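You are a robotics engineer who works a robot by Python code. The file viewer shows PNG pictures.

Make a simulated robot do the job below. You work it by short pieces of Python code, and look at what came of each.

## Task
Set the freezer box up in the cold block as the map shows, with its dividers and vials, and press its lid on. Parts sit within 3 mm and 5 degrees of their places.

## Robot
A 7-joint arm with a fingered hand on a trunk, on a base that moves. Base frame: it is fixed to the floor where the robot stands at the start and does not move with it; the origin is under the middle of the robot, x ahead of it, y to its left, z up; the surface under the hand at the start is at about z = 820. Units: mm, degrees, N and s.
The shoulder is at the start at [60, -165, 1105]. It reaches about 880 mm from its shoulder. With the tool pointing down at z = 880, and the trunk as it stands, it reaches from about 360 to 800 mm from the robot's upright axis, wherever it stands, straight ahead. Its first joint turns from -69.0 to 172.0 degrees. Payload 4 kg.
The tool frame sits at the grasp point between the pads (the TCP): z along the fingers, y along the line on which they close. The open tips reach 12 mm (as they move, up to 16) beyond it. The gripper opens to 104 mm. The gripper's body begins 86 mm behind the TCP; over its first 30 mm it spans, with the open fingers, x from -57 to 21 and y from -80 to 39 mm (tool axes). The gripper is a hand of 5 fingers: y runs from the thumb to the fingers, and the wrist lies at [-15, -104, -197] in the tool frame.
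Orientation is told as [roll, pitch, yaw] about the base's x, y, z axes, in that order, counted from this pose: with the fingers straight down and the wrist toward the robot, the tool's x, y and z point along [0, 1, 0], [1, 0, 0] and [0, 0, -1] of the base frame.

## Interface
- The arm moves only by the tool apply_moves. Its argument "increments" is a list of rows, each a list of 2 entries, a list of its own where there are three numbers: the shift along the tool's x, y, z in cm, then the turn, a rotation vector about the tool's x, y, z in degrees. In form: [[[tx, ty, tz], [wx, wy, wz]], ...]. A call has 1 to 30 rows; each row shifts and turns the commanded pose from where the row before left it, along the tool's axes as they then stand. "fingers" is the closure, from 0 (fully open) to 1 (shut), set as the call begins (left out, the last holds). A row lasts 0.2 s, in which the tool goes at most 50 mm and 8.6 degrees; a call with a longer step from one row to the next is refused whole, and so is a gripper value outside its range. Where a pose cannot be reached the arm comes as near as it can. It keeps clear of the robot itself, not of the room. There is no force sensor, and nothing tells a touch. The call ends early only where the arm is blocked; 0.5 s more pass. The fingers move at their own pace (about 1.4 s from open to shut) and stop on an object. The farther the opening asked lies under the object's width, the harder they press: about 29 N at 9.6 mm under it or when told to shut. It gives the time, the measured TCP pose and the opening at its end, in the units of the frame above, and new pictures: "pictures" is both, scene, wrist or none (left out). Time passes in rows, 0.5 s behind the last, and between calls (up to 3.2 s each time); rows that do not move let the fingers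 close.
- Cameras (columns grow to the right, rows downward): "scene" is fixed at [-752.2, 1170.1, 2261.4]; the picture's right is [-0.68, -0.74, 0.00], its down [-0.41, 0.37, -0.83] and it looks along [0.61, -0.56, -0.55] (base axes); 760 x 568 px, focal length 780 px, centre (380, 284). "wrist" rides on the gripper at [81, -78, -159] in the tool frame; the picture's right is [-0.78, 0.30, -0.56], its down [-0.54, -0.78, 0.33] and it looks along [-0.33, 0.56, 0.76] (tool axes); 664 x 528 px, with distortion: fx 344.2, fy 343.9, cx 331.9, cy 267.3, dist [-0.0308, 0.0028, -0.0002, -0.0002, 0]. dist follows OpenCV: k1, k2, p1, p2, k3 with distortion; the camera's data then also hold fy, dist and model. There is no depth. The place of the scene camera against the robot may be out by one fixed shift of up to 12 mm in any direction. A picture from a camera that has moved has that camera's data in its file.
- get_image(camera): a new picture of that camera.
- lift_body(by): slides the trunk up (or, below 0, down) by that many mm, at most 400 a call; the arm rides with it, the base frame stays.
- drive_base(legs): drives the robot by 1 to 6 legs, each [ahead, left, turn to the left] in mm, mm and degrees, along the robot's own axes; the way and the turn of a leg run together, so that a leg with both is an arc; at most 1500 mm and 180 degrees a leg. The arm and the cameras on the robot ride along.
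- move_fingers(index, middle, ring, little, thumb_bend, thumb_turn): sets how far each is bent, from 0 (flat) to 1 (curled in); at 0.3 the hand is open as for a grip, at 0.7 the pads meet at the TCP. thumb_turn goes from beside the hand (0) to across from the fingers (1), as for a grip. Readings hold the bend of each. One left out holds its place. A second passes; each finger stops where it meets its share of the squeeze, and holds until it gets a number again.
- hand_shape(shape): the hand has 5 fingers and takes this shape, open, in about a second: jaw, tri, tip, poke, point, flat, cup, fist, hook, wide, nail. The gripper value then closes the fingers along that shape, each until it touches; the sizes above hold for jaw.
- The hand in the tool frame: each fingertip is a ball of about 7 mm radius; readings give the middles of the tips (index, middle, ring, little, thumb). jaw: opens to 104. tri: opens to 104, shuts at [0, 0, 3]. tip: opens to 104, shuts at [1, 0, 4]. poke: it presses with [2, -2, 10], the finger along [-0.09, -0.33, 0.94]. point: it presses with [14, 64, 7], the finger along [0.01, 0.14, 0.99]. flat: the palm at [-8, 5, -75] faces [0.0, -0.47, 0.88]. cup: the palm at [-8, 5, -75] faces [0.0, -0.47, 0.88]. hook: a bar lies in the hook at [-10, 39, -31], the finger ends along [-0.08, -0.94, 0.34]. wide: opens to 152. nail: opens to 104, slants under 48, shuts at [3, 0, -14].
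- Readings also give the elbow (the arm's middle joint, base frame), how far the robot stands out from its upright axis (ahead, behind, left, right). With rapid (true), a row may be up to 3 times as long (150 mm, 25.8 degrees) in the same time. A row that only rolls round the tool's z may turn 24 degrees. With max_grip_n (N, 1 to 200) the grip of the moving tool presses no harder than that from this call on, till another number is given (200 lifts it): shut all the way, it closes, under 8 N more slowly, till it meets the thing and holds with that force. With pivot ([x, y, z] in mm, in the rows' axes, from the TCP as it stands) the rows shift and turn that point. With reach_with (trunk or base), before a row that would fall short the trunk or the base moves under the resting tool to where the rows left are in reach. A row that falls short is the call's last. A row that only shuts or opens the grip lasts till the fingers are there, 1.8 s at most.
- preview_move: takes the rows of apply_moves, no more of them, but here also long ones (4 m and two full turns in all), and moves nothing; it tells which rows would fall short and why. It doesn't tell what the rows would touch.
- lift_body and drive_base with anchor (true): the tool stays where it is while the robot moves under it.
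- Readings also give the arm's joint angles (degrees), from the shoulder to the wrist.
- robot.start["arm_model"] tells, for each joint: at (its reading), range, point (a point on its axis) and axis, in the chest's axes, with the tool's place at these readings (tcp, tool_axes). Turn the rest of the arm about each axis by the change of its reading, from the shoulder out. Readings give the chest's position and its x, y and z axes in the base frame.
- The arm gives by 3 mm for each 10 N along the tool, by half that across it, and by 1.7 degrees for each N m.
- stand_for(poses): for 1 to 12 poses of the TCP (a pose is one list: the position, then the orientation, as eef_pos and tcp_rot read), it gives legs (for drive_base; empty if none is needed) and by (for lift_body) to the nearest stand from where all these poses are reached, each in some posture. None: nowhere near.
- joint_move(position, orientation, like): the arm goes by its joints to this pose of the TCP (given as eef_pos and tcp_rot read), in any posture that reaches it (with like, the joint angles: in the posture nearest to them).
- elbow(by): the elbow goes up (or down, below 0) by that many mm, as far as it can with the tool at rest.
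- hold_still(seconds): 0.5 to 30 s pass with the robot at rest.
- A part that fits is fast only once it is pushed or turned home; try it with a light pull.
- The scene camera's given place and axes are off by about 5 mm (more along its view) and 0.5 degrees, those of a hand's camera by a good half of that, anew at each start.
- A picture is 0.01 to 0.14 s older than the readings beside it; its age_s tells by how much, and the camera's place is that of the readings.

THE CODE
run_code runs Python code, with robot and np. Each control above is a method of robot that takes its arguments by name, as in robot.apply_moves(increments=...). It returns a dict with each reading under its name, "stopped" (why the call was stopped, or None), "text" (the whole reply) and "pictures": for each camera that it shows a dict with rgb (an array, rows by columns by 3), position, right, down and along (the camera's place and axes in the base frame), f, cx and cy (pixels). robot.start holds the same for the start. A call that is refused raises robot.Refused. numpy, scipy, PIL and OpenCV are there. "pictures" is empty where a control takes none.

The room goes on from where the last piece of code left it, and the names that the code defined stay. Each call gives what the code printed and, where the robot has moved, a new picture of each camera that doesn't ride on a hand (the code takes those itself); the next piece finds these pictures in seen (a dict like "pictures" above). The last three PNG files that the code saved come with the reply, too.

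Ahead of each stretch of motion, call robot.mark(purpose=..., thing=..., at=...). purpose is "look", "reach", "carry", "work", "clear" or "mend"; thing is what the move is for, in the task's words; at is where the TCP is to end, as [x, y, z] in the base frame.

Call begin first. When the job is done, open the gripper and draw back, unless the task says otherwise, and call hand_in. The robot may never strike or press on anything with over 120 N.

Request:
begin()

```text
The code runs in /workdir/runs/start0.
time_s: 0.0
eef_pos: [510.6, -108.3, 1105.6]
tcp_rot: [0.1, 0.1, 0.0]
grip_width: 103.7
shape: jaw
bend: [0.3, 0.3, 0.3, 0.3, 0.3, 0.97]
fingertips: [[6.1, 57.3, 3.9], [-10.8, 59.4, 4.0], [-27.5, 58.8, 0.1], [-43.7, 56.6, -18.6], [-0.1, -59.2, 0.9]]
joint angles: [92.5, 41.3, -55.2, 112.7, -110.5, 108.4, -119.8]
elbow: [323.7, -377.4, 1126.1]
trunk travel left (down, up): [-600.0, 310.0]
robot x, y, heading: [-1.2, -3.2, 0.2]
stands out: [587.0, 240.0, 240.0, 457.0]
chest position: [2.2, -2.4, 1105.5]
chest axes: [[1.0, 0.0, -0.0026], [0.0, 1.0, 0.0025], [0.0026, -0.0025, 1.0]]
at 0 s; pictures: scene
```

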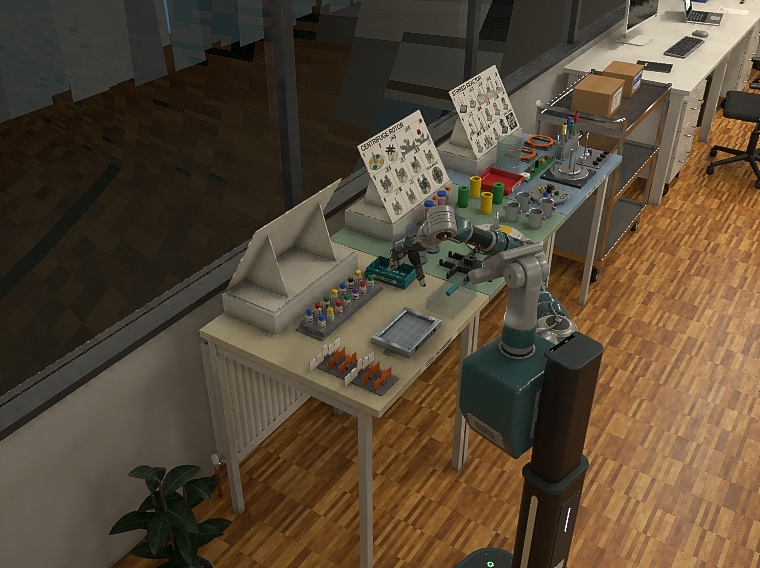

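```python
from PIL import Image
import cv2, json
print(robot.start.keys())
print({k:v for k,v in robot.start.items() if k not in('pictures',)})
r=robot.get_image(camera='wrist')
p=r['pictures']['wrist']
print({k:v for k,v in p.items() if k!='rgb'})
Image.fromarray(p['rgb']).resize((1328,1056),Image.LANCZOS).save('w0.png')
r=robot.get_image(camera='scene')
s=r['pictures']['scene']
print({k:v for k,v in s.items() if k!='rgb'})
Image.fromarray(s['rgb']).crop((190,160,530,430)).resize((1360,1080),Image.LANCZOS).save('s0.png')
```

```text
dict_keys(['stopped', 'text', 'time_s', 'eef_pos', 'tcp_rot', 'grip_width', 'shape', 'bend', 'fingertips', 'joint angles', 'elbow', 'trunk travel left (down, up)', 'robot x, y, heading', 'stands out', 'chest position', 'chest axes', 'pictures', 'arm_model'])
{'stopped': None, 'text': 'time_s: 0.0\neef_pos: [510.6, -108.3, 1105.6]\ntcp_rot: [0.1, 0.1, 0.0]\ngrip_width: 103.7\nshape: jaw\nbend: [0.3, 0.3, 0.3, 0.3, 0.3, 0.97]\nfingertips: [[6.1, 57.3, 3.9], [-10.8, 59.4, 4.0], [-27.5, 58.8, 0.1], [-43.7, 56.6, -18.6], [-0.1, -59.2, 0.9]]\njoint angles: [92.5, 41.3, -55.2, 112.7, -110.5, 108.4, -119.8]\nelbow: [323.7, -377.4, 1126.1]\ntrunk travel left (down, up): [-600.0, 310.0]\nrobot x, y, heading: [-1.2, -3.2, 0.2]\nstands out: [587.0, 240.0, 240.0, 457.0]\nchest position: [2.2, -2.4, 1105.5]\nchest axes: [[1.0, 0.0, -0.0026], [0.0, 1.0, 0.0025], [0.0026, -0.0025, 1.0]]', 'time_s': 0.0, 'eef_pos': [510.6, -108.3, 1105.6], 'tcp_rot': [0.1, 0.1, 0.0], 'grip_width': 103.7, 'shape': 'jaw', 'bend': [0.3, 0.3, 0.3, 0.3, 0.3, 0.97], 'fingertips': [[6.1, 57.3, 3.9], [-10.8, 59.4, 4.0], [-27.5, 58.8, 0.1], [-43.7, 56.6, -18.6], [-0.1, -59.2, 0.9]], 'joint angles': [92.5, 41.3, -55.2, 112.7, -110.5, 108.4, -119.8], 'elbow': [323.7, -377.4, 1126.1],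 'trunk travel left (down, up)': [-600.0, 310.0], 'robot x, y, heading': [-1.2, -3.2, 0.2], 'stands out': [587.0, 240.0, 240.0, 457.0], 'chest position': [2.2, -2.4, 1105.5], 'chest axes': [[1.0, 0.0, -0.0026], [0.0, 1.0, 0.0025], [0.0026, -0.0025, 1.0]], 'arm_model': {'at': [92.45, 41.3, -55.19, 112.74, -110.46, 108.36, -119.85], 'range': [[-66.0, 170.0], [-23.0, 147.0], [-147.0, 147.0], [2.0, 144.0], [-164.0, 164.0], [-115.0, 115.0], [-172.0, 172.0]], 'point': [[57.2, -92.3, 0.3], [57.2, -162.3, 0.5], [133.7, -229.6, 4.1], [322.6, -374.3, 24.5], [359.4, -297.2, 84.3], [399.8, -117.6, 200.4], [433.1, -117.8, 156.6]], 'axis': [[0.0, -1.0, 0.0025], [0.0453, -0.0025, -0.999], [0.7504, -0.66, 0.0357], [-0.4136, -0.4268, 0.8042], [0.1854, 0.8253, 0.5334], [-0.6905, 0.4956, -0.5268], [0.6051, -0.0032, -0.7961]], 'slides': [False, False, False, False, False, False, False], 'tcp': [505.0, -103.4, 3.5], 'tool_axes': [[0.0, 1.0, -0.004], [1.0, 0.0, 0.0041], [0.0041, -0.004, -1.0]]}}
{'position': array([ 433.3,  -28.3, 1266.4]), 'right': array([ 0.2974, -0.7759,  0.5562]), 'down': array([-0.7768, -0.5354, -0.3316]), 'along': array([ 0.5551, -0.3335, -0.762 ]), 'f': 344.2, 'cx': 331.9, 'cy': 267.3, 'fy': 343.9, 'dist': array([-0.0308,  0.0028, -0.0002, -0.0002,  0.    ]), 'model': 'radial', 'age_s': 0.028}
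{'position': array([-752.2, 1170.1, 2261.4]), 'right': array([-0.6764, -0.7365,  0.    ]), 'down': array([-0.4054,  0.3723, -0.8349]), 'along': array([ 0.6149, -0.5647, -0.5504]), 'f': 780.3, 'cx': 380.0, 'cy': 284.0, 'age_s': 0.033}
at 0 s; pictures: w0.png, s0.png
```

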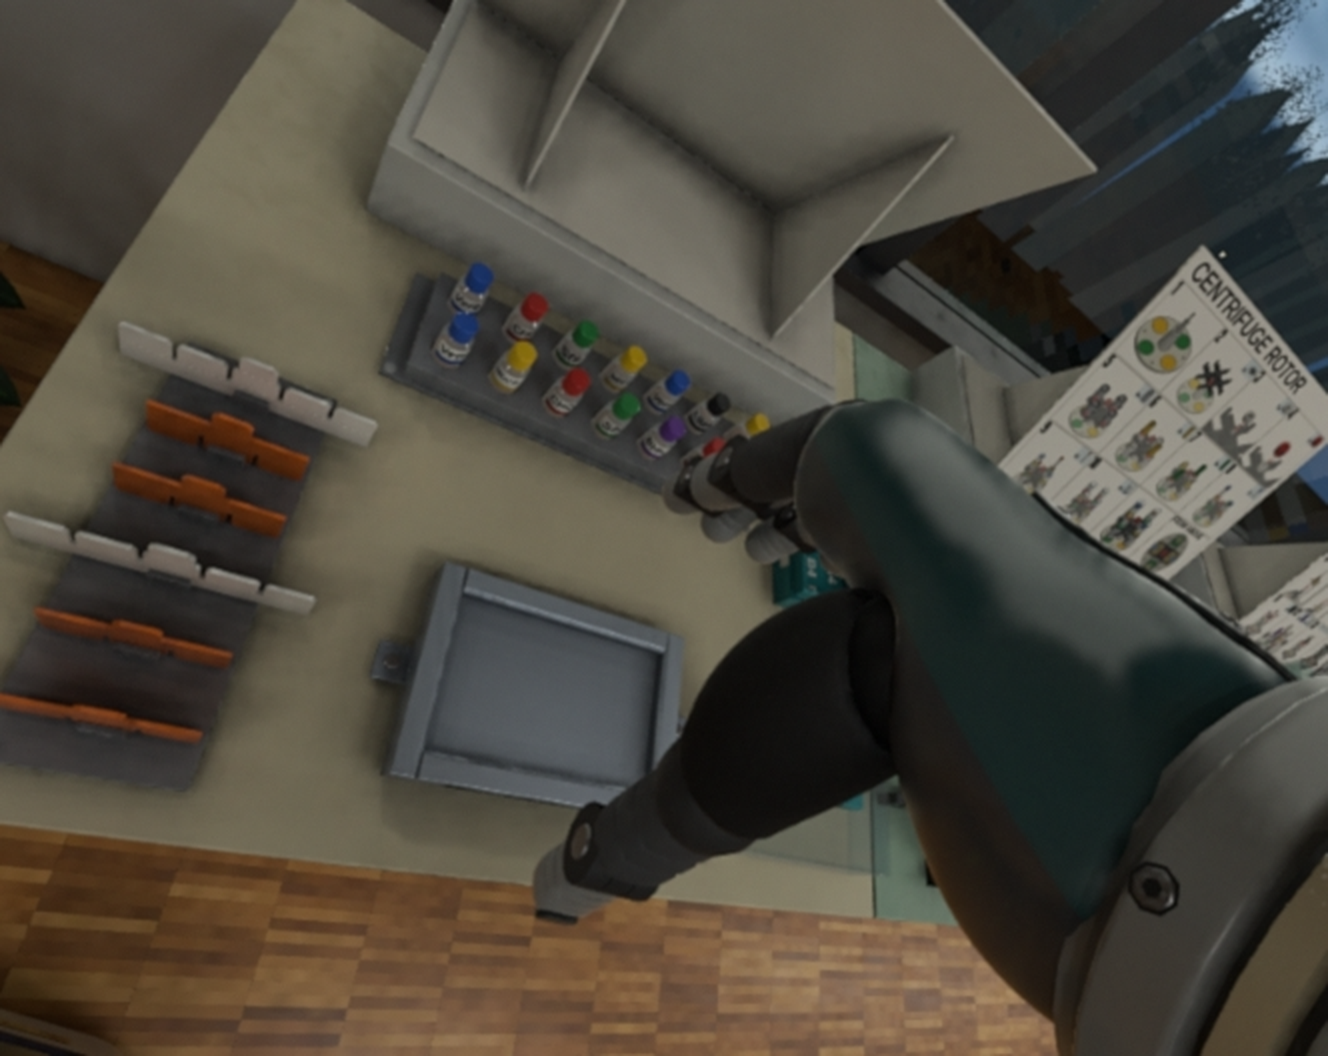

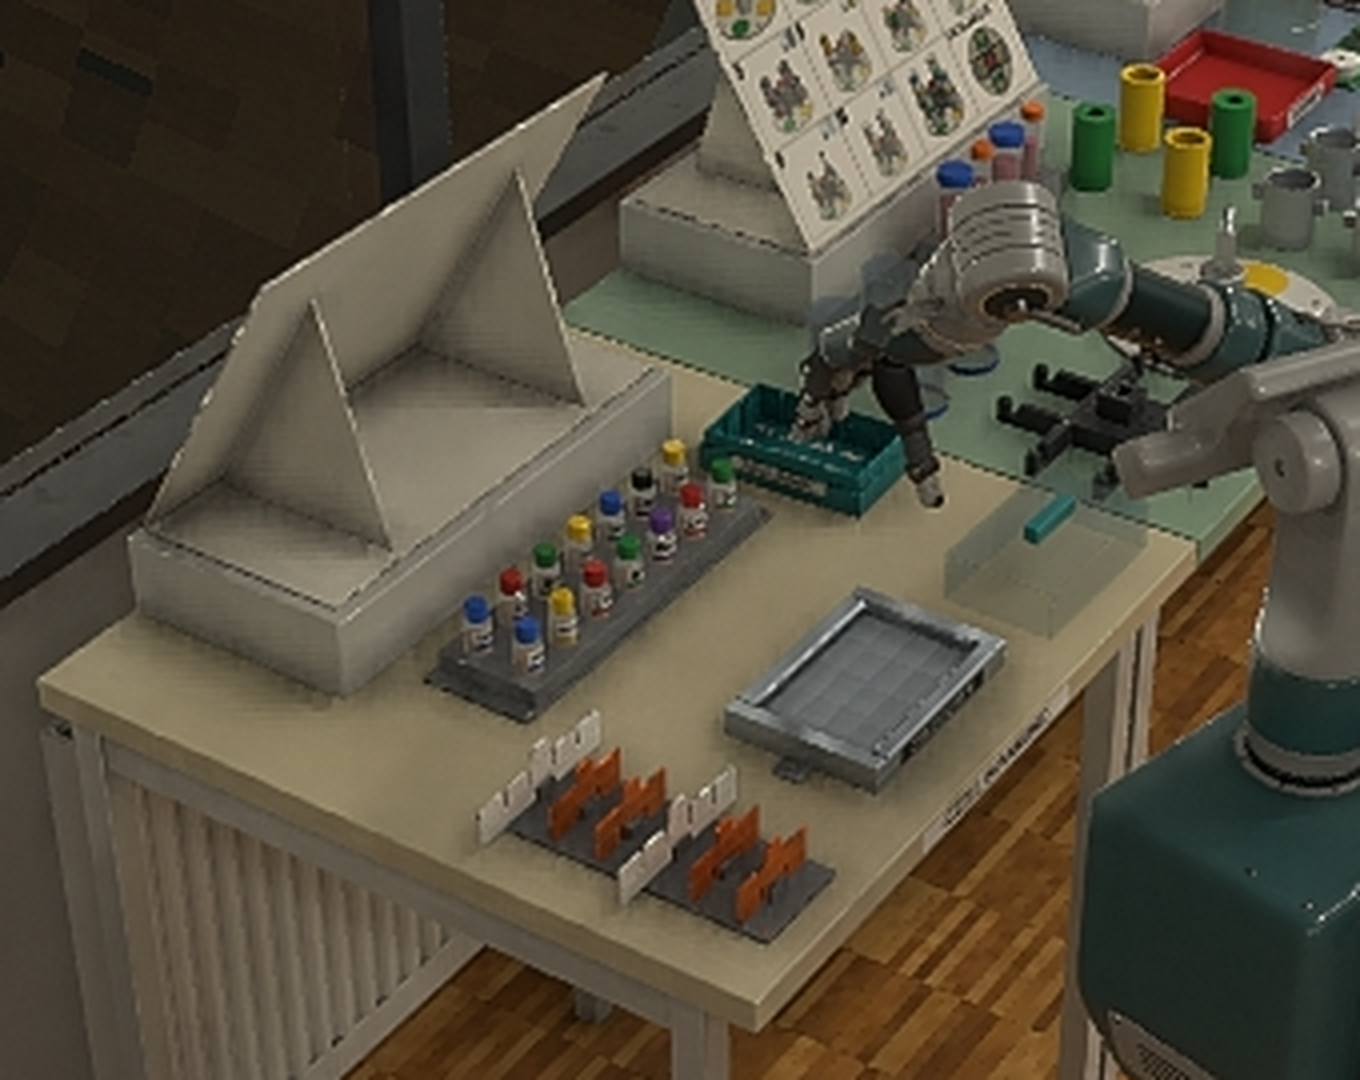

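```python
from scipy.spatial.transform import Rotation as Rot
np.set_printoptions(precision=1,suppress=True,linewidth=150)
R0=np.array([[0,1,0],[1,0,0],[0,0,-1.]]).T
def rpy2R(rpy): return Rot.from_euler('xyz',rpy,degrees=True).as_matrix()@R0
def R2rpy(R): return Rot.from_matrix(R@R0.T).as_euler('xyz',degrees=True)
def camR(c): 
    M=np.array([c['right'],c['down'],c['along']],float)
    u,_,vt=np.linalg.svd(M); return u@vt
def camK(c): return np.array([[c['f'],0,c['cx']],[0,c.get('fy',c['f']),c['cy']],[0,0,1.]])
def camD(c): return np.array(c.get('dist',np.zeros(5)),float)
def ray(c,uv):
    n=cv2.undistortPoints(np.array([[uv]],float),camK(c),camD(c))[0,0]
    d=camR(c).T@np.array([n[0],n[1],1.]); return np.array(c['position'],float),d/np.linalg.norm(d)
def onz(c,uv,z):
    o,d=ray(c,uv); return o+d*(z-o[2])/d[2]
def proj(c,P):
    P=np.atleast_2d(np.array(P,float)); Q=(P-np.array(c['position']))@camR(c).T
    uv,_=cv2.projectPoints(Q,np.zeros(3),np.zeros(3),camK(c),camD(c)); return uv[:,0,:]
def tri(obs):
    A=np.zeros((3,3));b=np.zeros(3)
    for c,uv in obs:
        o,d=ray(c,uv); M=np.eye(3)-np.outer(d,d); A+=M;b+=M@o
    P=np.linalg.solve(A,b)
    return P,[float(np.round(np.linalg.norm(proj(c,P)[0]-uv),1)) for c,uv in obs]
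W0=p;S0=s
def sc(u,v): return (190+(u+.5)/4-.5,160+(v+.5)/4-.5)
def w2(u,v): return ((u+.5)/2-.5,(v+.5)/2-.5)
print('board top R',tri([(S0,sc(606,73)),(W0,w2(1094,170))]))
print('gusset top R',tri([(S0,sc(517,170)),(W0,w2(952,138))]))
print('gusset foot R',tri([(S0,sc(583,405)),(W0,w2(775,335))]))
print('gusset foot L',tri([(S0,sc(391,549)),(W0,w2(527,190))]))
print('base top L',tri([(S0,sc(341,618)),(W0,w2(388,146))]))
print('base bot L',tri([(S0,sc(343,695)),(W0,w2(368,207))]))
print('table corner',tri([(S0,sc(40,684)),(W0,w2(305,-8))]))
print('block FL',tri([(S0,sc(727,712)),(W0,w2(447,565))]))
print('block NL',tri([(S0,sc(880,768)),(W0,w2(386,772))]))
print('block FR',tri([(S0,sc(858,590)),(W0,w2(683,636))]))
print('blue cap',tri([(S0,sc(475,603)),(W0,w2(481,272))]))
print('blue cap2',tri([(S0,sc(526,624)),(W0,w2(465,322))]))
print('yellow cap',tri([(S0,sc(673,446)),(W0,w2(759,421))]))
for n,uv in dict(tabNL=(757,1008),tabNR=(1195,545),tabFL=(40,684),box1=(858,515),box2=(702,462),lid1=(1050,635),lid2=(945,590),lid3=(1145,545)).items(): print(n,onz(S0,sc(*uv),820))
print(onz(S0,sc(262,287),1190),onz(S0,sc(146,530),905))
```

```text
board top R (array([1046.3, -310.1, 1145.6]), [0.4, 1.0])
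gusset top R (array([1054.2, -218.7, 1085. ]), [0.1, 0.3])
gusset foot R (array([ 999.4, -234.6,  875.9]), [0.5, 0.9])
gusset foot L (array([921.9,  22.7, 883.8]), [1.4, 2.9])
base top L (array([862. , 111.4, 888.5]), [2.7, 5.9])
base bot L (array([866.7, 113.5, 817.6]), [1.9, 3.7])
table corner (array([1040.5,  274.3,  809.3]), [2.9, 5.4])
block FL (array([631.3, -74.5, 839.3]), [2.4, 5.4])
block NL (array([ 498. , -101. ,  852.8]), [1.6, 4.3])
block FR (array([ 675.3, -252.8,  846. ]), [2.0, 4.2])
blue cap (array([827. ,  12.9, 876.2]), [1.9, 4.0])
blue cap2 (array([778.5,   1.2, 876.7]), [2.0, 4.3])
yellow cap (array([ 899.6, -251.8,  869.6]), [2.0, 3.6])
tabNL [400.9 115.2 820. ]
tabNR [ 565.5 -522.8  820. ]
tabFL [1041.6  276.3  820. ]
box1 [ 784.3 -350.   820. ]
box2 [ 933.  -308.6  820. ]
lid1 [ 559.9 -343.   820. ]
lid2 [ 659.1 -326.   820. ]
lid3 [ 593.3 -492.6  820. ]
[ 875.2  146.7 1190. ] [1053.   161.8  905. ]
at 0 s; pictures: none, as the robot has not moved
```

```python
Image.fromarray(S0['rgb']).crop((0,280,400,568)).resize((1400,1008),Image.LANCZOS).save('s1.png')
Image.fromarray(np.clip(S0['rgb'].astype(float)*2.2,0,255).astype('uint8')).crop((0,0,480,400)).resize((1440,1200),Image.LANCZOS).save('s2.png')
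Image.fromarray(S0['rgb']).crop((340,230,500,380)).resize((1280,1200),Image.LANCZOS).save('s3.png')
th=np.radians(14.5)
def uvz(P): return np.array([P[0]*np.cos(th)+P[1]*np.sin(th),-P[0]*np.sin(th)+P[1]*np.cos(th),P[2]])
for n,uv,z in [('legFL',(238,515),0),('legNR',(459,470),0),('wallfloor',(215,490),0),('wallfloor2',(60,567),0),('plant',(172,520),400),('plant',(172,520),500),('plant',(172,520),600),('sill',(0,437),800),('sill',(0,437),900),('sill',(220,300),900)]:
    P=onz(S0,uv,z); print(n,P,uvz(P))
```

```text
legFL [1000.   261.4    0. ] [1033.6    2.7    0. ]
legNR [ 605.1 -491.2    0. ] [ 462.8 -627.     0. ]
wallfloor [1157.4  258.6    0. ] [1185.3  -39.4    0. ]
wallfloor2 [1223.1  831.8    0. ] [1392.4  499.     0. ]
plant [807.1 577.1 400. ] [925.9 356.6 400. ]
plant [723.3 609.  500. ] [852.8 408.5 500. ]
plant [639.6 640.8 600. ] [779.6 460.3 600. ]
sill [1017.6  897.8  800. ] [1210.   614.4  800. ]
sill [896.5 916.5 900. ] [1097.4  662.8  900. ]
sill [1035.6  196.   900. ] [1051.7  -69.5  900. ]
at 0 s; pictures: s1.png, s2.png, s3.png
```

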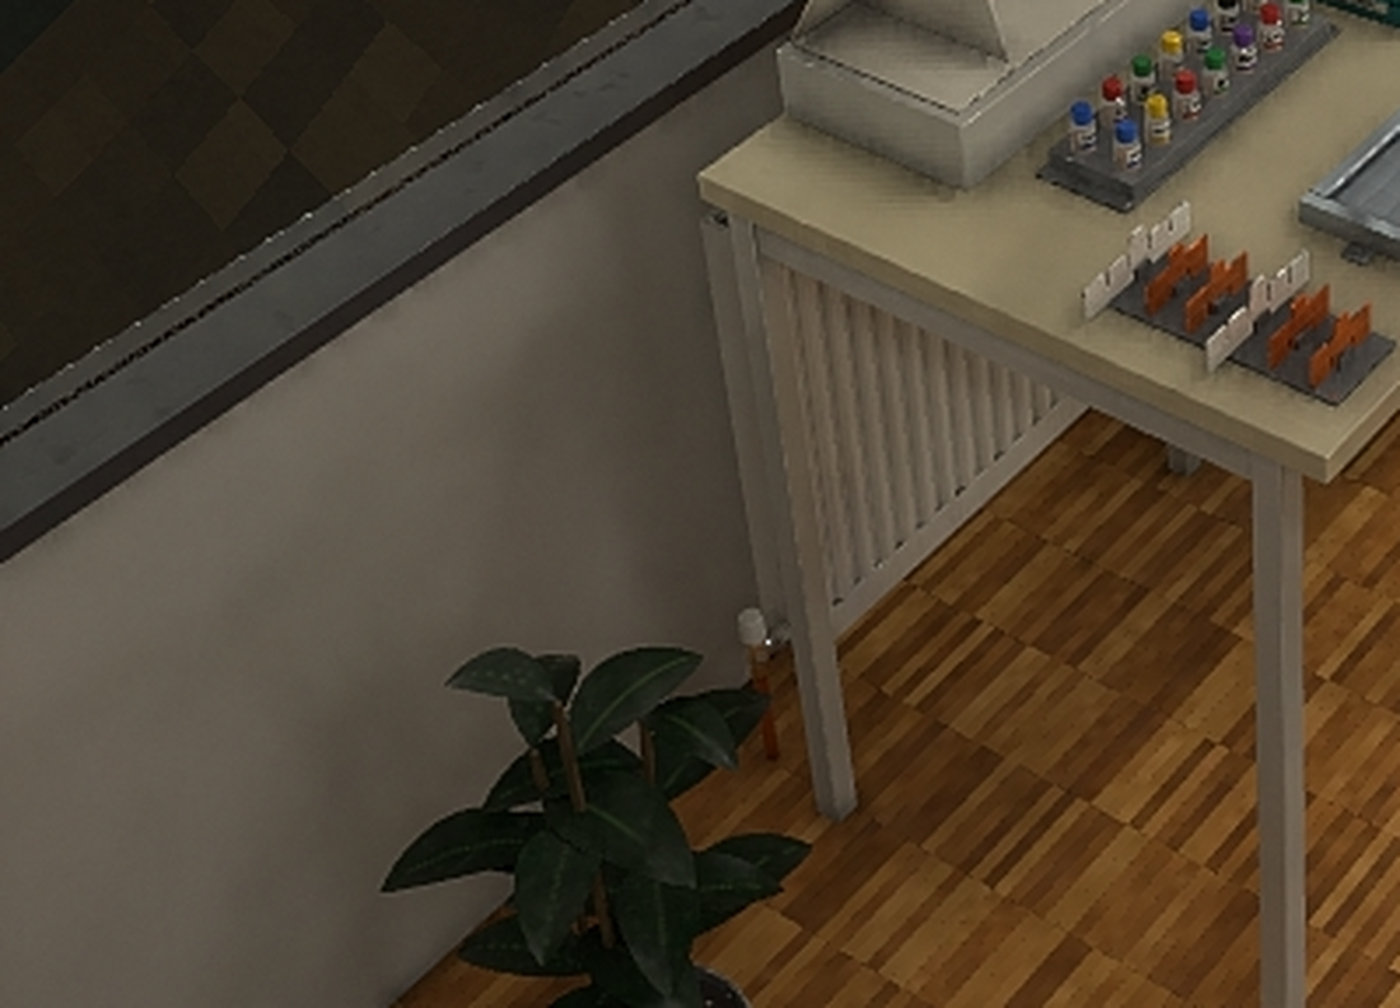

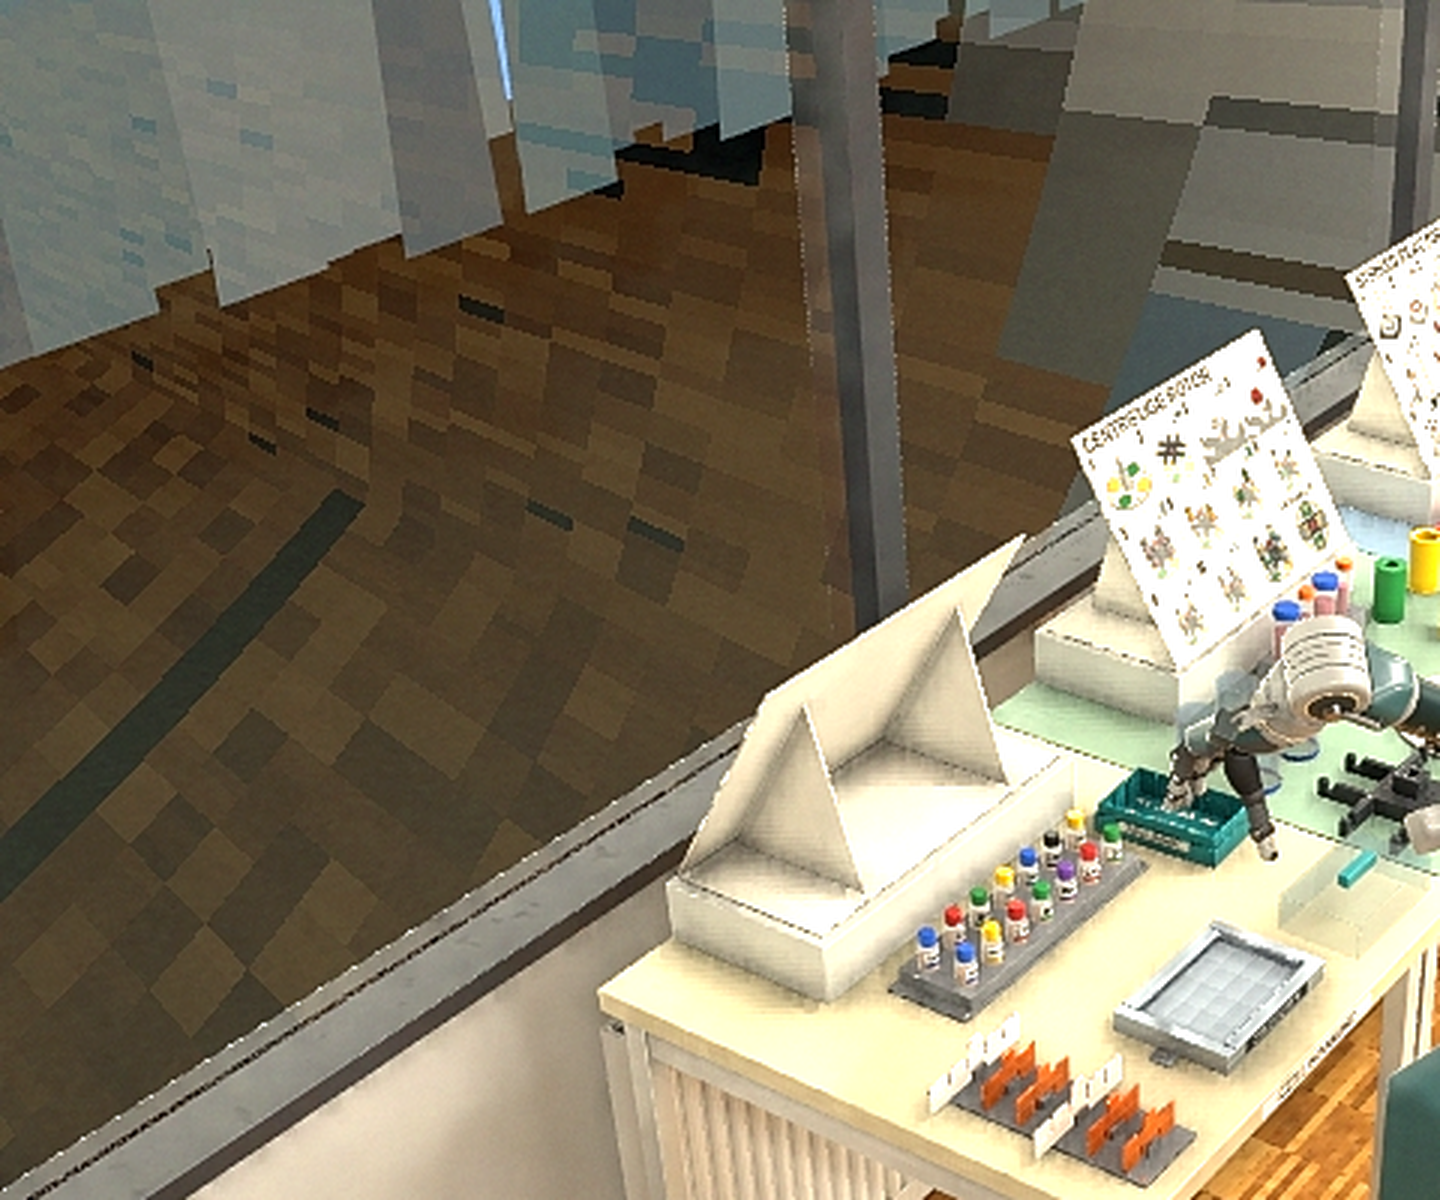

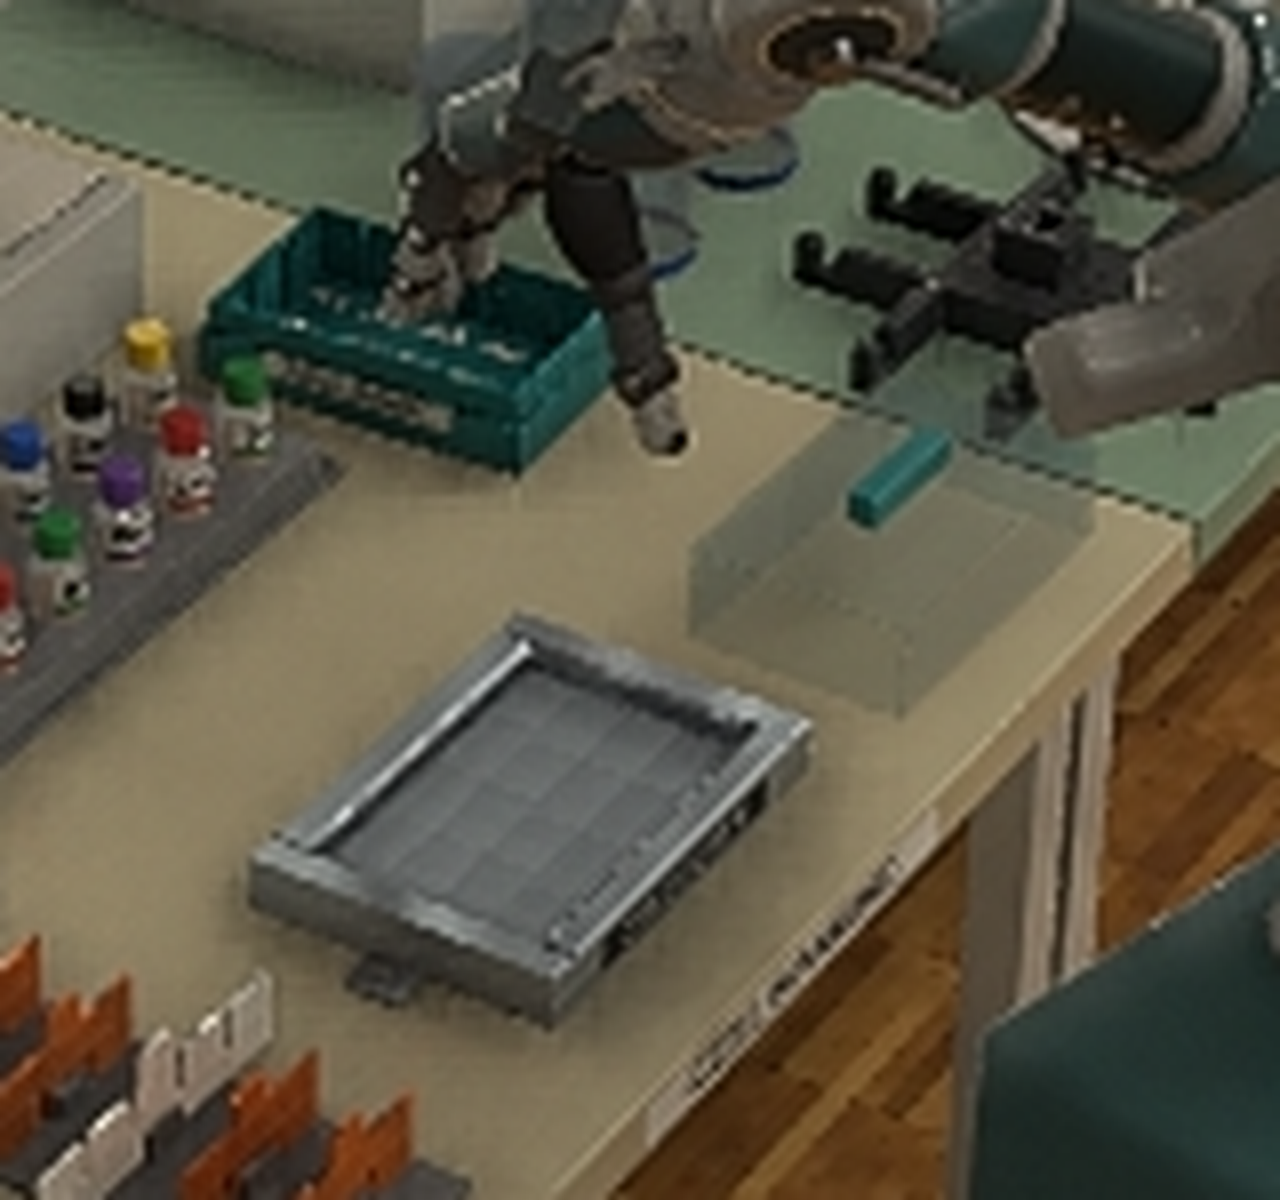

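```python
def onplane(c,uv,n,d0):
    o,d=ray(c,uv); n=np.array(n,float); return o+d*(d0-o@n)/(d@n)
def s1(u,v): return ((u+.5)/3.5-.5,280+(v+.5)/3.5-.5)
for uv in [(390,1005),(510,905),(740,700)]:
    P=onz(S0,s1(*uv),0); print('wall floor',P,uvz(P))
for uv in [(835,822),(1183,472)]:
    P=onz(S0,s1(*uv),0); print('leg',P,uvz(P))
U=np.array([np.cos(th),np.sin(th),0]);V=np.array([-np.sin(th),np.cos(th),0])
for u0 in (1200,1250,1300):
  for uv in [(0,437),(0,410),(220,283)]:
    print(u0,uv,uvz(onplane(S0,uv,U,u0)))
for z in (200,300): print('pot',uvz(onz(S0,s1(650,1010),z)))
im=Image.fromarray(S0['rgb']).crop((400,180,680,568)).resize((280*3,388*3),Image.LANCZOS)
a=np.array(im)
def dr(a,P,col,off,k):
    uv=(proj(S0,P)-off+.5)*k
    cv2.polylines(a,[uv.astype(np.int32)],False,col,1)
for z in (300,600,900,1105,1300,1500):
    dr(a,[[-240,0,z],[240,0,z]],(255,255,0),(400,180),3)
    dr(a,[[0,-160,z],[0,160,z]],(0,255,255),(400,180),3)
dr(a,[[0,0,0],[0,0,1600]],(255,0,0),(400,180),3)
t=np.linspace(0,6.3,50)
dr(a,np.c_[240*np.cos(t),240*np.sin(t),300+0*t],(255,0,255),(400,180),3)
Image.fromarray(a).save('s1.png')
for uv in [(575,345),(550,480),(540,560)]: print(onplane(S0,uv,[0,1,0],0))
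```

```text
wall floor [1106.6  703.6    0. ] [1247.5  404.1    0. ]
wall floor [1134.8  559.8    0. ] [1238.8  257.8    0. ]
wall floor [1211.4  241.6    0. ] [1233.4  -69.4    0. ]
leg [1001.4  259.6    0. ] [1034.5    0.6    0. ]
leg [1161.1 -345.5    0. ] [1037.6 -625.3    0. ]
1200 (0, 437) [1200.   618.7  808.9]
1200 (0, 410) [1200.   595.6  885.4]
1200 (220, 283) [1200.  -218.6  827.3]
1250 (0, 437) [1250.   597.3  764.5]
1250 (0, 410) [1250.   573.4  843.3]
1250 (220, 283) [1250.  -265.6  783.5]
1300 (0, 437) [1300.   575.8  720.1]
1300 (0, 410) [1300.   551.2  801.2]
1300 (220, 283) [1300.  -312.7  739.6]
pot [901.9 363.9 200. ]
pot [837.  410.3 300. ]
[ -78.8    0.  1260.4]
[-74.7   0.  853.4]
[-85.4   0.  567.1]
at 0 s; pictures: s1.png
```

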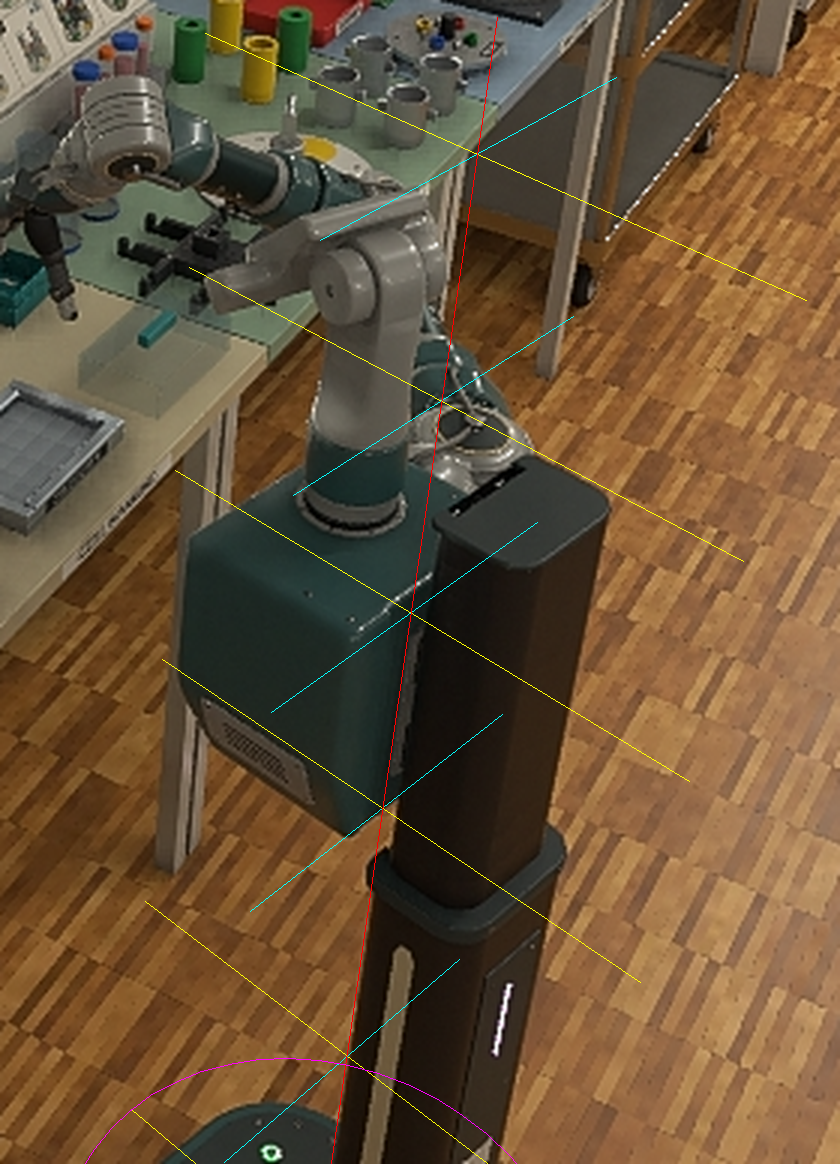

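```python
for n,a_,b_ in [('near',(0,823),(873,917)),('left',(300,0),(0,440)),('right',(855,340),(873,917))]:
    A=onz(W0,w2(*a_),820);B=onz(W0,w2(*b_),820);d=B-A
    print(n,uvz(A),uvz(B),np.degrees(np.arctan2(d[1],d[0])))
AM=robot.start['arm_model']
AX=np.array(AM['axis']);AX/=np.linalg.norm(AX,axis=1)[:,None];PT=np.array(AM['point']);AT=np.array(AM['at']);RG=np.array(AM['range'])
TA=np.array(AM['tool_axes']).T;u_,_,vt_=np.linalg.svd(TA);TA=u_@vt_
def fk(q):
    R=np.eye(3);t=np.zeros(3);pts=[]
    for i in range(7):
        pts.append(R@PT[i]+t)
        Ri=Rot.from_rotvec(AX[i]*np.radians(q[i]-AT[i])).as_matrix()
        t=R@(PT[i]-Ri@PT[i])+t;R=R@Ri
    return R@np.array(AM['tcp'])+t,R@TA,np.array(pts)
Rt0=rpy2R(robot.start['tcp_rot']);Pt0=np.array(robot.start['eef_pos'])
CP=Rt0.T@(W0['position']-Pt0);CR=camR(W0)@Rt0
print(CP,np.round(CR*1000))
def camat(P,R):
    c={k:W0[k] for k in('f','fy','cx','cy','dist')}
    M=CR@R.T;c.update(position=P+R@CP,right=M[0],down=M[1],along=M[2]);return c
print(fk(np.zeros(7)))
Image.fromarray(W0['rgb']).save('w_raw.png')
```

```text
near [405.4 -68.3 820. ] [ 403.4 -651.1  820. ] -75.69377887596657
left [1032.6    1.   820. ] [584.    6.3 820. ] -166.17747545870012
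right [1050.3 -657.8  820. ] [ 403.4 -651.1  820. ] -166.09633356851987
[  80.3  -77.6 -160.5] [[-775.  296. -558.]
 [-536. -776.  332.]
 [-335.  556.  760.]]
(array([  24.2, -149.5, -880. ]), array([[-0. ,  0.8, -0.6],
       [ 1. , -0. , -0. ],
       [-0. , -0.6, -0.8]]), array([[  57.2,  -92.3,    0.3],
       [  57.2, -162.3,    0.5],
       [  57.4, -162.6, -101.5],
       [  78.1, -163.2, -339.4],
       [  58.4, -163.5, -441.8],
       [  59. , -164. , -659.4],
       [  59.1, -164.1, -714.5]]))
at 0 s; pictures: w_raw.png
```

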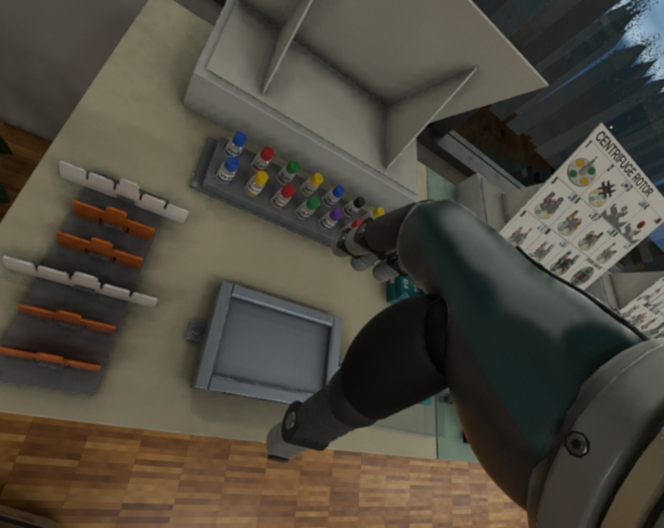

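```python
th=np.radians(14.1)
RT=Rot.from_euler('z',th).as_matrix()
def uvz(P): return np.array(P,float)@RT
def xyz(Q): return np.array(Q,float)@RT.T
U,V=RT[:,0],RT[:,1]
print('near',uvz(onz(W0,w2(0,823),820)),uvz(onz(W0,w2(873,917),820)),uvz(onz(W0,w2(0,440),820)))
b=uvz(onz(W0,w2(368,207),820));print('base',b)
print(uvz(onplane(W0,w2(388,146),U,b[0])),uvz(onplane(W0,w2(835,390),U,b[0])))
vr=uvz(onplane(W0,w2(835,390),U,b[0]))[1]
print('top R',uvz(onplane(W0,w2(1094,170),V,vr+5)))
print(uvz([1046.3,-310.1,1145.6]),uvz(onplane(S0,sc(146,530),V,-105)),uvz(onplane(S0,sc(262,287),V,-105)))
HM=np.zeros((528,664),np.uint8)
cv2.fillPoly(HM,[np.array([(330,245),(365,218),(420,198),(460,203),(520,250),(664,340),(664,528),(525,528),(515,480),(460,440),(440,385),(350,430),(290,465),(265,455),(270,420),(340,370),(345,335),(400,297),(380,283),(350,270)])],1)
HMd=cv2.distanceTransform(1-HM,cv2.DIST_L2,3)-cv2.distanceTransform(HM,cv2.DIST_L2,3)
from scipy.optimize import minimize
Btop=np.array([930,1146.]);Bbot=np.array([1065,890.])
bd=(Bbot-Btop)/np.linalg.norm(Bbot-Btop);bn=np.array([-bd[1],bd[0]])
def bpt(s,v): q=Btop+(Bbot-Btop)*s; return np.array([q[0],v,q[1]])
HP=np.array([[6,59,3],[-11,59,4],[-28,60,0],[-43,57,-19],[0,-60,2],[0,70,-40],[-50,65,-50],[0,-60,-50],[20,30,-90],[-55,30,-90]],float)
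def bdist(P):
    q=np.array([P[0],P[2]])-Btop; s=np.clip(q@bd,0,290); return np.linalg.norm(q-s*bd)
def evalq(x,u0,vs,verbose=False):
    q=x[:7];ch=np.array([u0+3,-322,x[7]*10])
    P,R,pts=fk(q);P=P+ch;pts=pts+ch
    c=camat(P,R)
    G=np.array([bpt(s,v) for s in (0.05,0.5,0.95) for v in vs])
    Q=(G-c['position'])@camR(c).T
    if Q[:,2].min()<20: return 1e3-Q[:,2].min()
    pr=lambda X:(lambda Q:Q[:,:2]/Q[:,2:]*344+[332,267])((X-c['position'])@camR(c).T)
    uv=pr(G);J1=pr(G+[0,1,0])-uv;J2=pr(G+[bd[0],0,bd[1]])-uv
    res=np.array([np.linalg.svd(np.c_[a,b_])[1][1] for a,b_ in zip(J1,J2)])
    out=np.maximum(0,np.maximum(np.abs(uv[:,0]-332)-320,np.abs(uv[:,1]-264)-252))
    from scipy.ndimage import map_coordinates
    m=np.maximum(0,8-map_coordinates(HMd,[np.clip(uv[:,1],0,527),np.clip(uv[:,0],0,663)],order=1))
    hp=HP@R.T+P
    cl=min(bdist(h) for h in hp)
    cl2=min(bdist(pts[3]+(pts[5]-pts[3])*t) for t in np.linspace(0,1,6))
    um=max(hp[:,0].max(),c['position'][0]+30,pts[5][0]+60)
    cost=-np.log(res).mean()+0.01*(out.sum()+m.sum())/3+0.02*max(0,60-cl)+0.02*max(0,130-cl2)+0.02*max(0,um-1220)
    if verbose: print('q',q,'chest z',ch[2],'TCP',P,'cam',c['position'],'res',np.round(res,2).tolist(),'out',out.sum(),m.sum(),'cl',cl,cl2,um,'elbow',pts[3],'wrist',pts[5])
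    return cost
rng=np.random.default_rng(0)
bnds=[(a+8,b_-5) for a,b_ in RG]+[(125,140)];bnds[3]=(20,140)
best=[]
for u0 in (340,):
  for k in range(14):
    x0=np.array([85,rng.uniform(0,20),rng.uniform(-90,20),25,rng.uniform(-160,160),rng.choice([-100,100]),rng.uniform(-160,160),135])
    o=minimize(evalq,x0,args=(u0,(-120,-330,-540)),bounds=bnds,method='L-BFGS-B',options=dict(maxiter=60,eps=1e-2))
    best.append((o.fun,u0,o.x))
best.sort(key=lambda t:t[0])
for f,u0,x in best[:6]: print(round(f,2),u0);evalq(x,u0,(-120,-330,-540),True)
```

```text
near [405.9 -65.4 820. ] [ 408.  -648.3  820. ] [583.9  10.4 820. ]
base [ 857.8 -101.2  820. ]
[ 857.8 -101.   882.4] [ 857.8 -527.7  898.7]
top R [ 896.7 -522.7 1156.1]
[ 939.2 -555.7 1145.6] [1066.4 -105.   899.8] [ 917.2 -105.  1163.7]
-0.06 340
q [  20.1  -12.2  -31.9   25.3 -134.   -74.1   37.3] chest z 1400.0 TCP [ 916.6 -363.2  941.2] cam [ 785.7 -326.2  800.7] res [0.99, 0.94, 0.85, 1.13, 1.1, 0.97, 1.29, 1.24, 1.08] out 0.0 0.0 cl 60.08732689788804 312.9705450309921 967.0567112483119 elbow [ 530.5 -403.2 1096.5] wrist [ 721.5 -279.7  870.5]
0.01 340
q [  26.2   -4.4  -42.8   20.1 -148.2  -89.  -146.3] chest z 1250.0083260576068 TCP [ 919.3 -293.4  850.9] cam [ 732.9 -294.9  791.8] res [1.05, 0.99, 0.93, 1.05, 1.0, 0.93, 1.05, 1.0, 0.93] out 0.0 0.0 cl 107.36532275075467 355.54596238107246 945.4893966841717 elbow [ 563.1 -445.4  954. ] wrist [ 756.7 -360.8  712.8]
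0.36 340
q [  94.4   10.6 -101.5   21.4  -49.8   95.2 -111.3] chest z 1332.2975488436305 TCP [1012.7 -355.7 1186.7] cam [1128.  -417.8 1331.8] res [0.7, 1.13, 1.36, 0.52, 0.74, 0.87, 0.39, 0.5, 0.59] out 0.0 2.1192555 cl 59.98771883944671 213.20293401873928 1157.970894116893 elbow [ 737.2 -527.3 1355.9] wrist [1055.4 -488.6 1361.4]
0.38 340
q [ 92.4 -15.   78.8  21.7 114.8 110.  -97.9] chest z 1358.5206466650457 TCP [1018.8 -338.4 1210.4] cam [1135.2 -408.2 1351.1] res [0.71, 1.05, 1.19, 0.55, 0.72, 0.83, 0.42, 0.52, 0.59] out 0.0 4.502184 cl 59.99406146030336 251.8525270976941 1165.2381936972092 elbow [ 733.1 -415.3 1377.5] wrist [1051.6 -431.2 1411.3]
0.38 340
q [  -2.6  -11.9  -29.7   27.6   12.3   82.  -128. ] chest z 1400.0 TCP [ 716.8 -274.8  862.7] cam [ 583.  -297.9  722. ] res [0.55, 0.64, 0.71, 0.6, 0.71, 0.79, 0.64, 0.75, 0.86] out 0.05249233160134281 2.494371 cl 292.6013481589779 521.1300831507481 749.6403242935979 elbow [ 403.3 -405.3 1069.2] wrist [ 504.9 -282.1  791.2]
0.39 340
q [  83.2   -1.3  -47.8   23.9   61.9 -104.8  107.3] chest z 1400.0 TCP [1020.3 -296.  1204.8] cam [1130.5 -354.7 1355.2] res [0.81, 1.13, 1.12, 0.59, 0.73, 0.76, 0.44, 0.51, 0.54] out 0.0 9.203159 cl 59.996142197813384 251.91101019529256 1160.5333957634489 elbow [ 739.  -462.1 1374.2] wrist [1044.4 -372.7 1413.5]
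at 0 s; pictures: none, as the robot has not moved
```

```python
Btop=np.array([922,1156.]);Bbot=np.array([1066,895.])
bd=(Bbot-Btop)/np.linalg.norm(Bbot-Btop);bn=np.array([-bd[1],bd[0]])
def ev2(x,u0,vs):
    P,R,pts=fk(x[:7]);c=P+R@CP+np.array([u0+3,-322,x[7]*10])
    d=(c[[0,2]]-Btop)@bn
    return evalq(x,u0,vs)+0.05*max(0,100-d)
seeds=[np.array(s_) for s_ in ([94.4,10.6,-101.5,21.4,-49.8,95.2,-111.3,133],[83.2,-1.3,-47.8,23.9,61.9,-104.8,107.3,139],[85,10,-60,20,-120,100,-100,130],[85,15,-80,20,-10,100,-100,125],[85,15,-80,20,-30,100,170,125],[85,15,-80,20,-30,100,-170,125],[85,15,-80,20,-60,100,-20,130])]
bnds[3]=(15,140);bnds[7]=(120,140)
res_={}
for u0 in (370,):
 for vs in [(-120,-330,-540),(-120,-230,-340),(-320,-430,-540)]:
  best=[]
  for x0 in seeds:
    o=minimize(ev2,x0,args=(u0,vs),bounds=bnds,method='L-BFGS-B',options=dict(maxiter=80,eps=1e-2))
    best.append((o.fun,u0,o.x))
  best.sort(key=lambda t:t[0]);res_[vs]=best
  print('---',u0,vs)
  for f,u0,x in best[:3]: print(round(f,2),end=' ');evalq(x,u0,vs,True)
```

```text
--- 370 (-120, -330, -540)
0.18 q [  94.     4.7 -107.4   21.   -55.1   96.6 -103.5] chest z 1333.842238266749 TCP [1031.1 -335.8 1148.8] cam [1155.3 -367.3 1296.5] res [1.05, 1.37, 1.31, 0.75, 0.93, 0.9, 0.55, 0.63, 0.63] out 4.211069795615572 3.8156943 cl 60.00000000231148 195.99410556585963 1185.3291414019639 elbow [ 770.1 -493.1 1352.8] wrist [1083.7 -426.8 1346.3]
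0.29 q [ 100.3   10.  -107.    29.4  -45.2  104.6 -111.5] chest z 1329.5079895766512 TCP [ 986.  -334.8 1226.1] cam [1125.8 -360.8 1360.3] res [0.87, 1.11, 1.09, 0.66, 0.78, 0.79, 0.51, 0.57, 0.59] out 0.0 0.0 cl 59.9787789082343 238.63011811261438 1155.7924936106579 elbow [ 763.7 -524.2 1385.9] wrist [1073.4 -442.6 1401.5]
0.36 q [  81.2   -1.6  -49.1   22.6   62.  -107.   106.9] chest z 1400.0 TCP [1033.  -303.3 1175.5] cam [1156.1 -356.  1318. ] res [0.94, 1.25, 1.24, 0.71, 0.87, 0.89, 0.54, 0.62, 0.65] out 0.0 51.72051 cl 59.99999598921579 217.0775152342081 1186.1290182849293 elbow [ 767.7 -460.  1362. ] wrist [1075.3 -372.6 1384. ]
--- 370 (-120, -230, -340)
0.26 q [ 93.1  -2.  -83.7  27.4 -63.1 103.9 -19.1] chest z 1378.0086833434184 TCP [1003.9 -214.4 1236.6] cam [1105.9 -343.4 1342.3] res [0.73, 1.04, 1.4, 0.59, 0.77, 1.0, 0.47, 0.59, 0.74] out 0.0 0.0 cl 59.993834925811704 259.00483793804517 1135.8923057830843 elbow [ 768.6 -452.5 1400. ] wrist [1055.8 -313.4 1430.3]
0.27 q [  92.6   10.2 -102.4   21.8  -50.5   95.2 -111.3] chest z 1313.9289558983476 TCP [1035.7 -356.  1143.4] cam [1156.5 -412.9 1286.2] res [0.84, 1.06, 1.34, 0.63, 0.77, 0.93, 0.48, 0.55, 0.62] out 0.0 0.0 cl 59.99760675452006 170.17274071845242 1186.5074181690463 elbow [ 768.  -525.5 1326.6] wrist [1085.8 -483.5 1320.2]
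0.28 q [  83.2   -0.9  -53.2   21.2 -108.6  110.  -101.2] chest z 1400.0 TCP [1001.6 -298.7 1201.4] cam [1140.1 -317.  1338.2] res [1.03, 1.13, 1.19, 0.77, 0.81, 0.83, 0.58, 0.6, 0.61] out 0.0 22.299831 cl 59.998979734603104 227.6435445446797 1170.1291620206432 elbow [ 768.9 -463.1 1372.9] wrist [1078.  -380.6 1395. ]
--- 370 (-320, -430, -540)
0.17 q [  80.1    1.1  -47.    23.4   59.2 -104.2  109.7] chest z 1380.9515693889741 TCP [1053.4 -332.2 1148.7] cam [1163.9 -395.8 1296.9] res [1.26, 1.4, 1.42, 0.89, 0.96, 0.98, 0.62, 0.66, 0.68] out 0.8997422582111767 30.656034 cl 59.999695969062905 192.58978181950945 1193.913103149027 elbow [ 767.8 -476.5 1337.5] wrist [1079.1 -402.9 1359.4]
0.19 q [  90.8    7.9 -109.4   15.   -49.   104.4  -96.7] chest z 1400.0 TCP [1019.8 -388.3 1200.5] cam [1161.  -452.2 1319.8] res [1.01, 1.21, 1.28, 0.8, 0.9, 0.98, 0.62, 0.69, 0.74] out 0.0 22.647673 cl 59.99998221545557 237.20151894780275 1190.961402201603 elbow [ 769.6 -512.5 1399.5] wrist [1089.4 -496.5 1383.5]
0.2 q [  85.3    7.8  -53.2   15.8 -112.   105.7  -89.8] chest z 1340.6861999882424 TCP [1054.1 -419.  1137.7] cam [1172.2 -478.5 1281.7] res [1.13, 1.35, 1.45, 0.83, 0.97, 1.02, 0.6, 0.66, 0.7] out 0.0 39.120163 cl 59.9985055114751 178.44029815078855 1202.1921184207886 elbow [ 769.1 -514.6 1326.5] wrist [1089.1 -503.  1342. ]
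at 0 s; pictures: none, as the robot has not moved
```

```python
ST=dict(robot.start)
LOG=[]
def upd(r):
    global ST
    for k,v in r.items():
        if k not in('pictures',): ST[k]=v
    if r.get('stopped'): print('STOPPED:',r['stopped'])
    return r
def pose():
    return uvz(ST['eef_pos']),RT.T@rpy2R(ST['tcp_rot'])
def status():
    P,R=pose();x,y,h=ST['robot x, y, heading']
    print('t',ST['time_s'],'TCP(uvz)',P,'rpy',R2rpy(R),'grip',ST['grip_width'],'q',ST['joint angles'],'base',uvz([x,y,0])[:2],round(h-14.1,1),'chest z',ST['chest position'][2])
def leg_to(u,v,hd=14.1):
    x,y,h=ST['robot x, y, heading'];T=xyz([u,v,0])
    d=Rot.from_euler('z',-h,degrees=True).apply([T[0]-x,T[1]-y,0])[:2]
    a=np.radians(hd-h)
    if abs(a)>1e-4:
        M=np.array([[np.sin(a),-(1-np.cos(a))],[1-np.cos(a),np.sin(a)]])/a; d=np.linalg.solve(M,d)
    return [float(d[0]),float(d[1]),float(hd-h)]
def toT(c):
    c=dict(c)
    for k in('position','right','down','along'): c[k]=uvz(c[k])
    return c
PICS={}
def snap(name,cam='wrist',k=2,save=True):
    r=robot.get_image(camera=cam);c=toT(r['pictures'][cam]);c['pose']=pose();c['tips']=np.array(ST['fingertips']);PICS[name]=c
    if save:
        im=Image.fromarray(c['rgb']);im.resize((im.width*k,im.height*k),Image.LANCZOS).save(name+'.png')
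    return c
PICS['w0']=toT(W0);PICS['w0']['pose']=(uvz(Pt0),RT.T@Rt0);PICS['s0']=toT(S0)
robot.mark(purpose='look',thing='map',at=xyz([1031,-336,1150]).tolist())
upd(robot.lift_body(by=230));status()
L=leg_to(130,-321);print(L)
upd(robot.drive_base(legs=[L]));status();print(ST['stands out'])
snap('w1')
```

```text
t 3.6 TCP(uvz) [ 469.8 -231.7 1334.5] rpy [  0.1   0.1 -14.1] grip 103.7 q [91.8, 41.2, -54.9, 113.1, -110.8, 108.5, -119.7] base [-1.9 -2.8] -13.9 chest z 1336.8
[169.89206681522896, -300.6218411786644, 13.9]
t 6.6 TCP(uvz) [ 642.6 -427.4 1334.5] rpy [ 0.2  0.1 -0.2] grip 103.7 q [91.8, 41.3, -54.8, 113.0, -110.8, 108.5, -119.8] base [ 128.1 -316.7] -0.2 chest z 1337.3
[588.0, 240.0, 240.0, 458.0]
at 7 s; pictures: scene, w1.png
```

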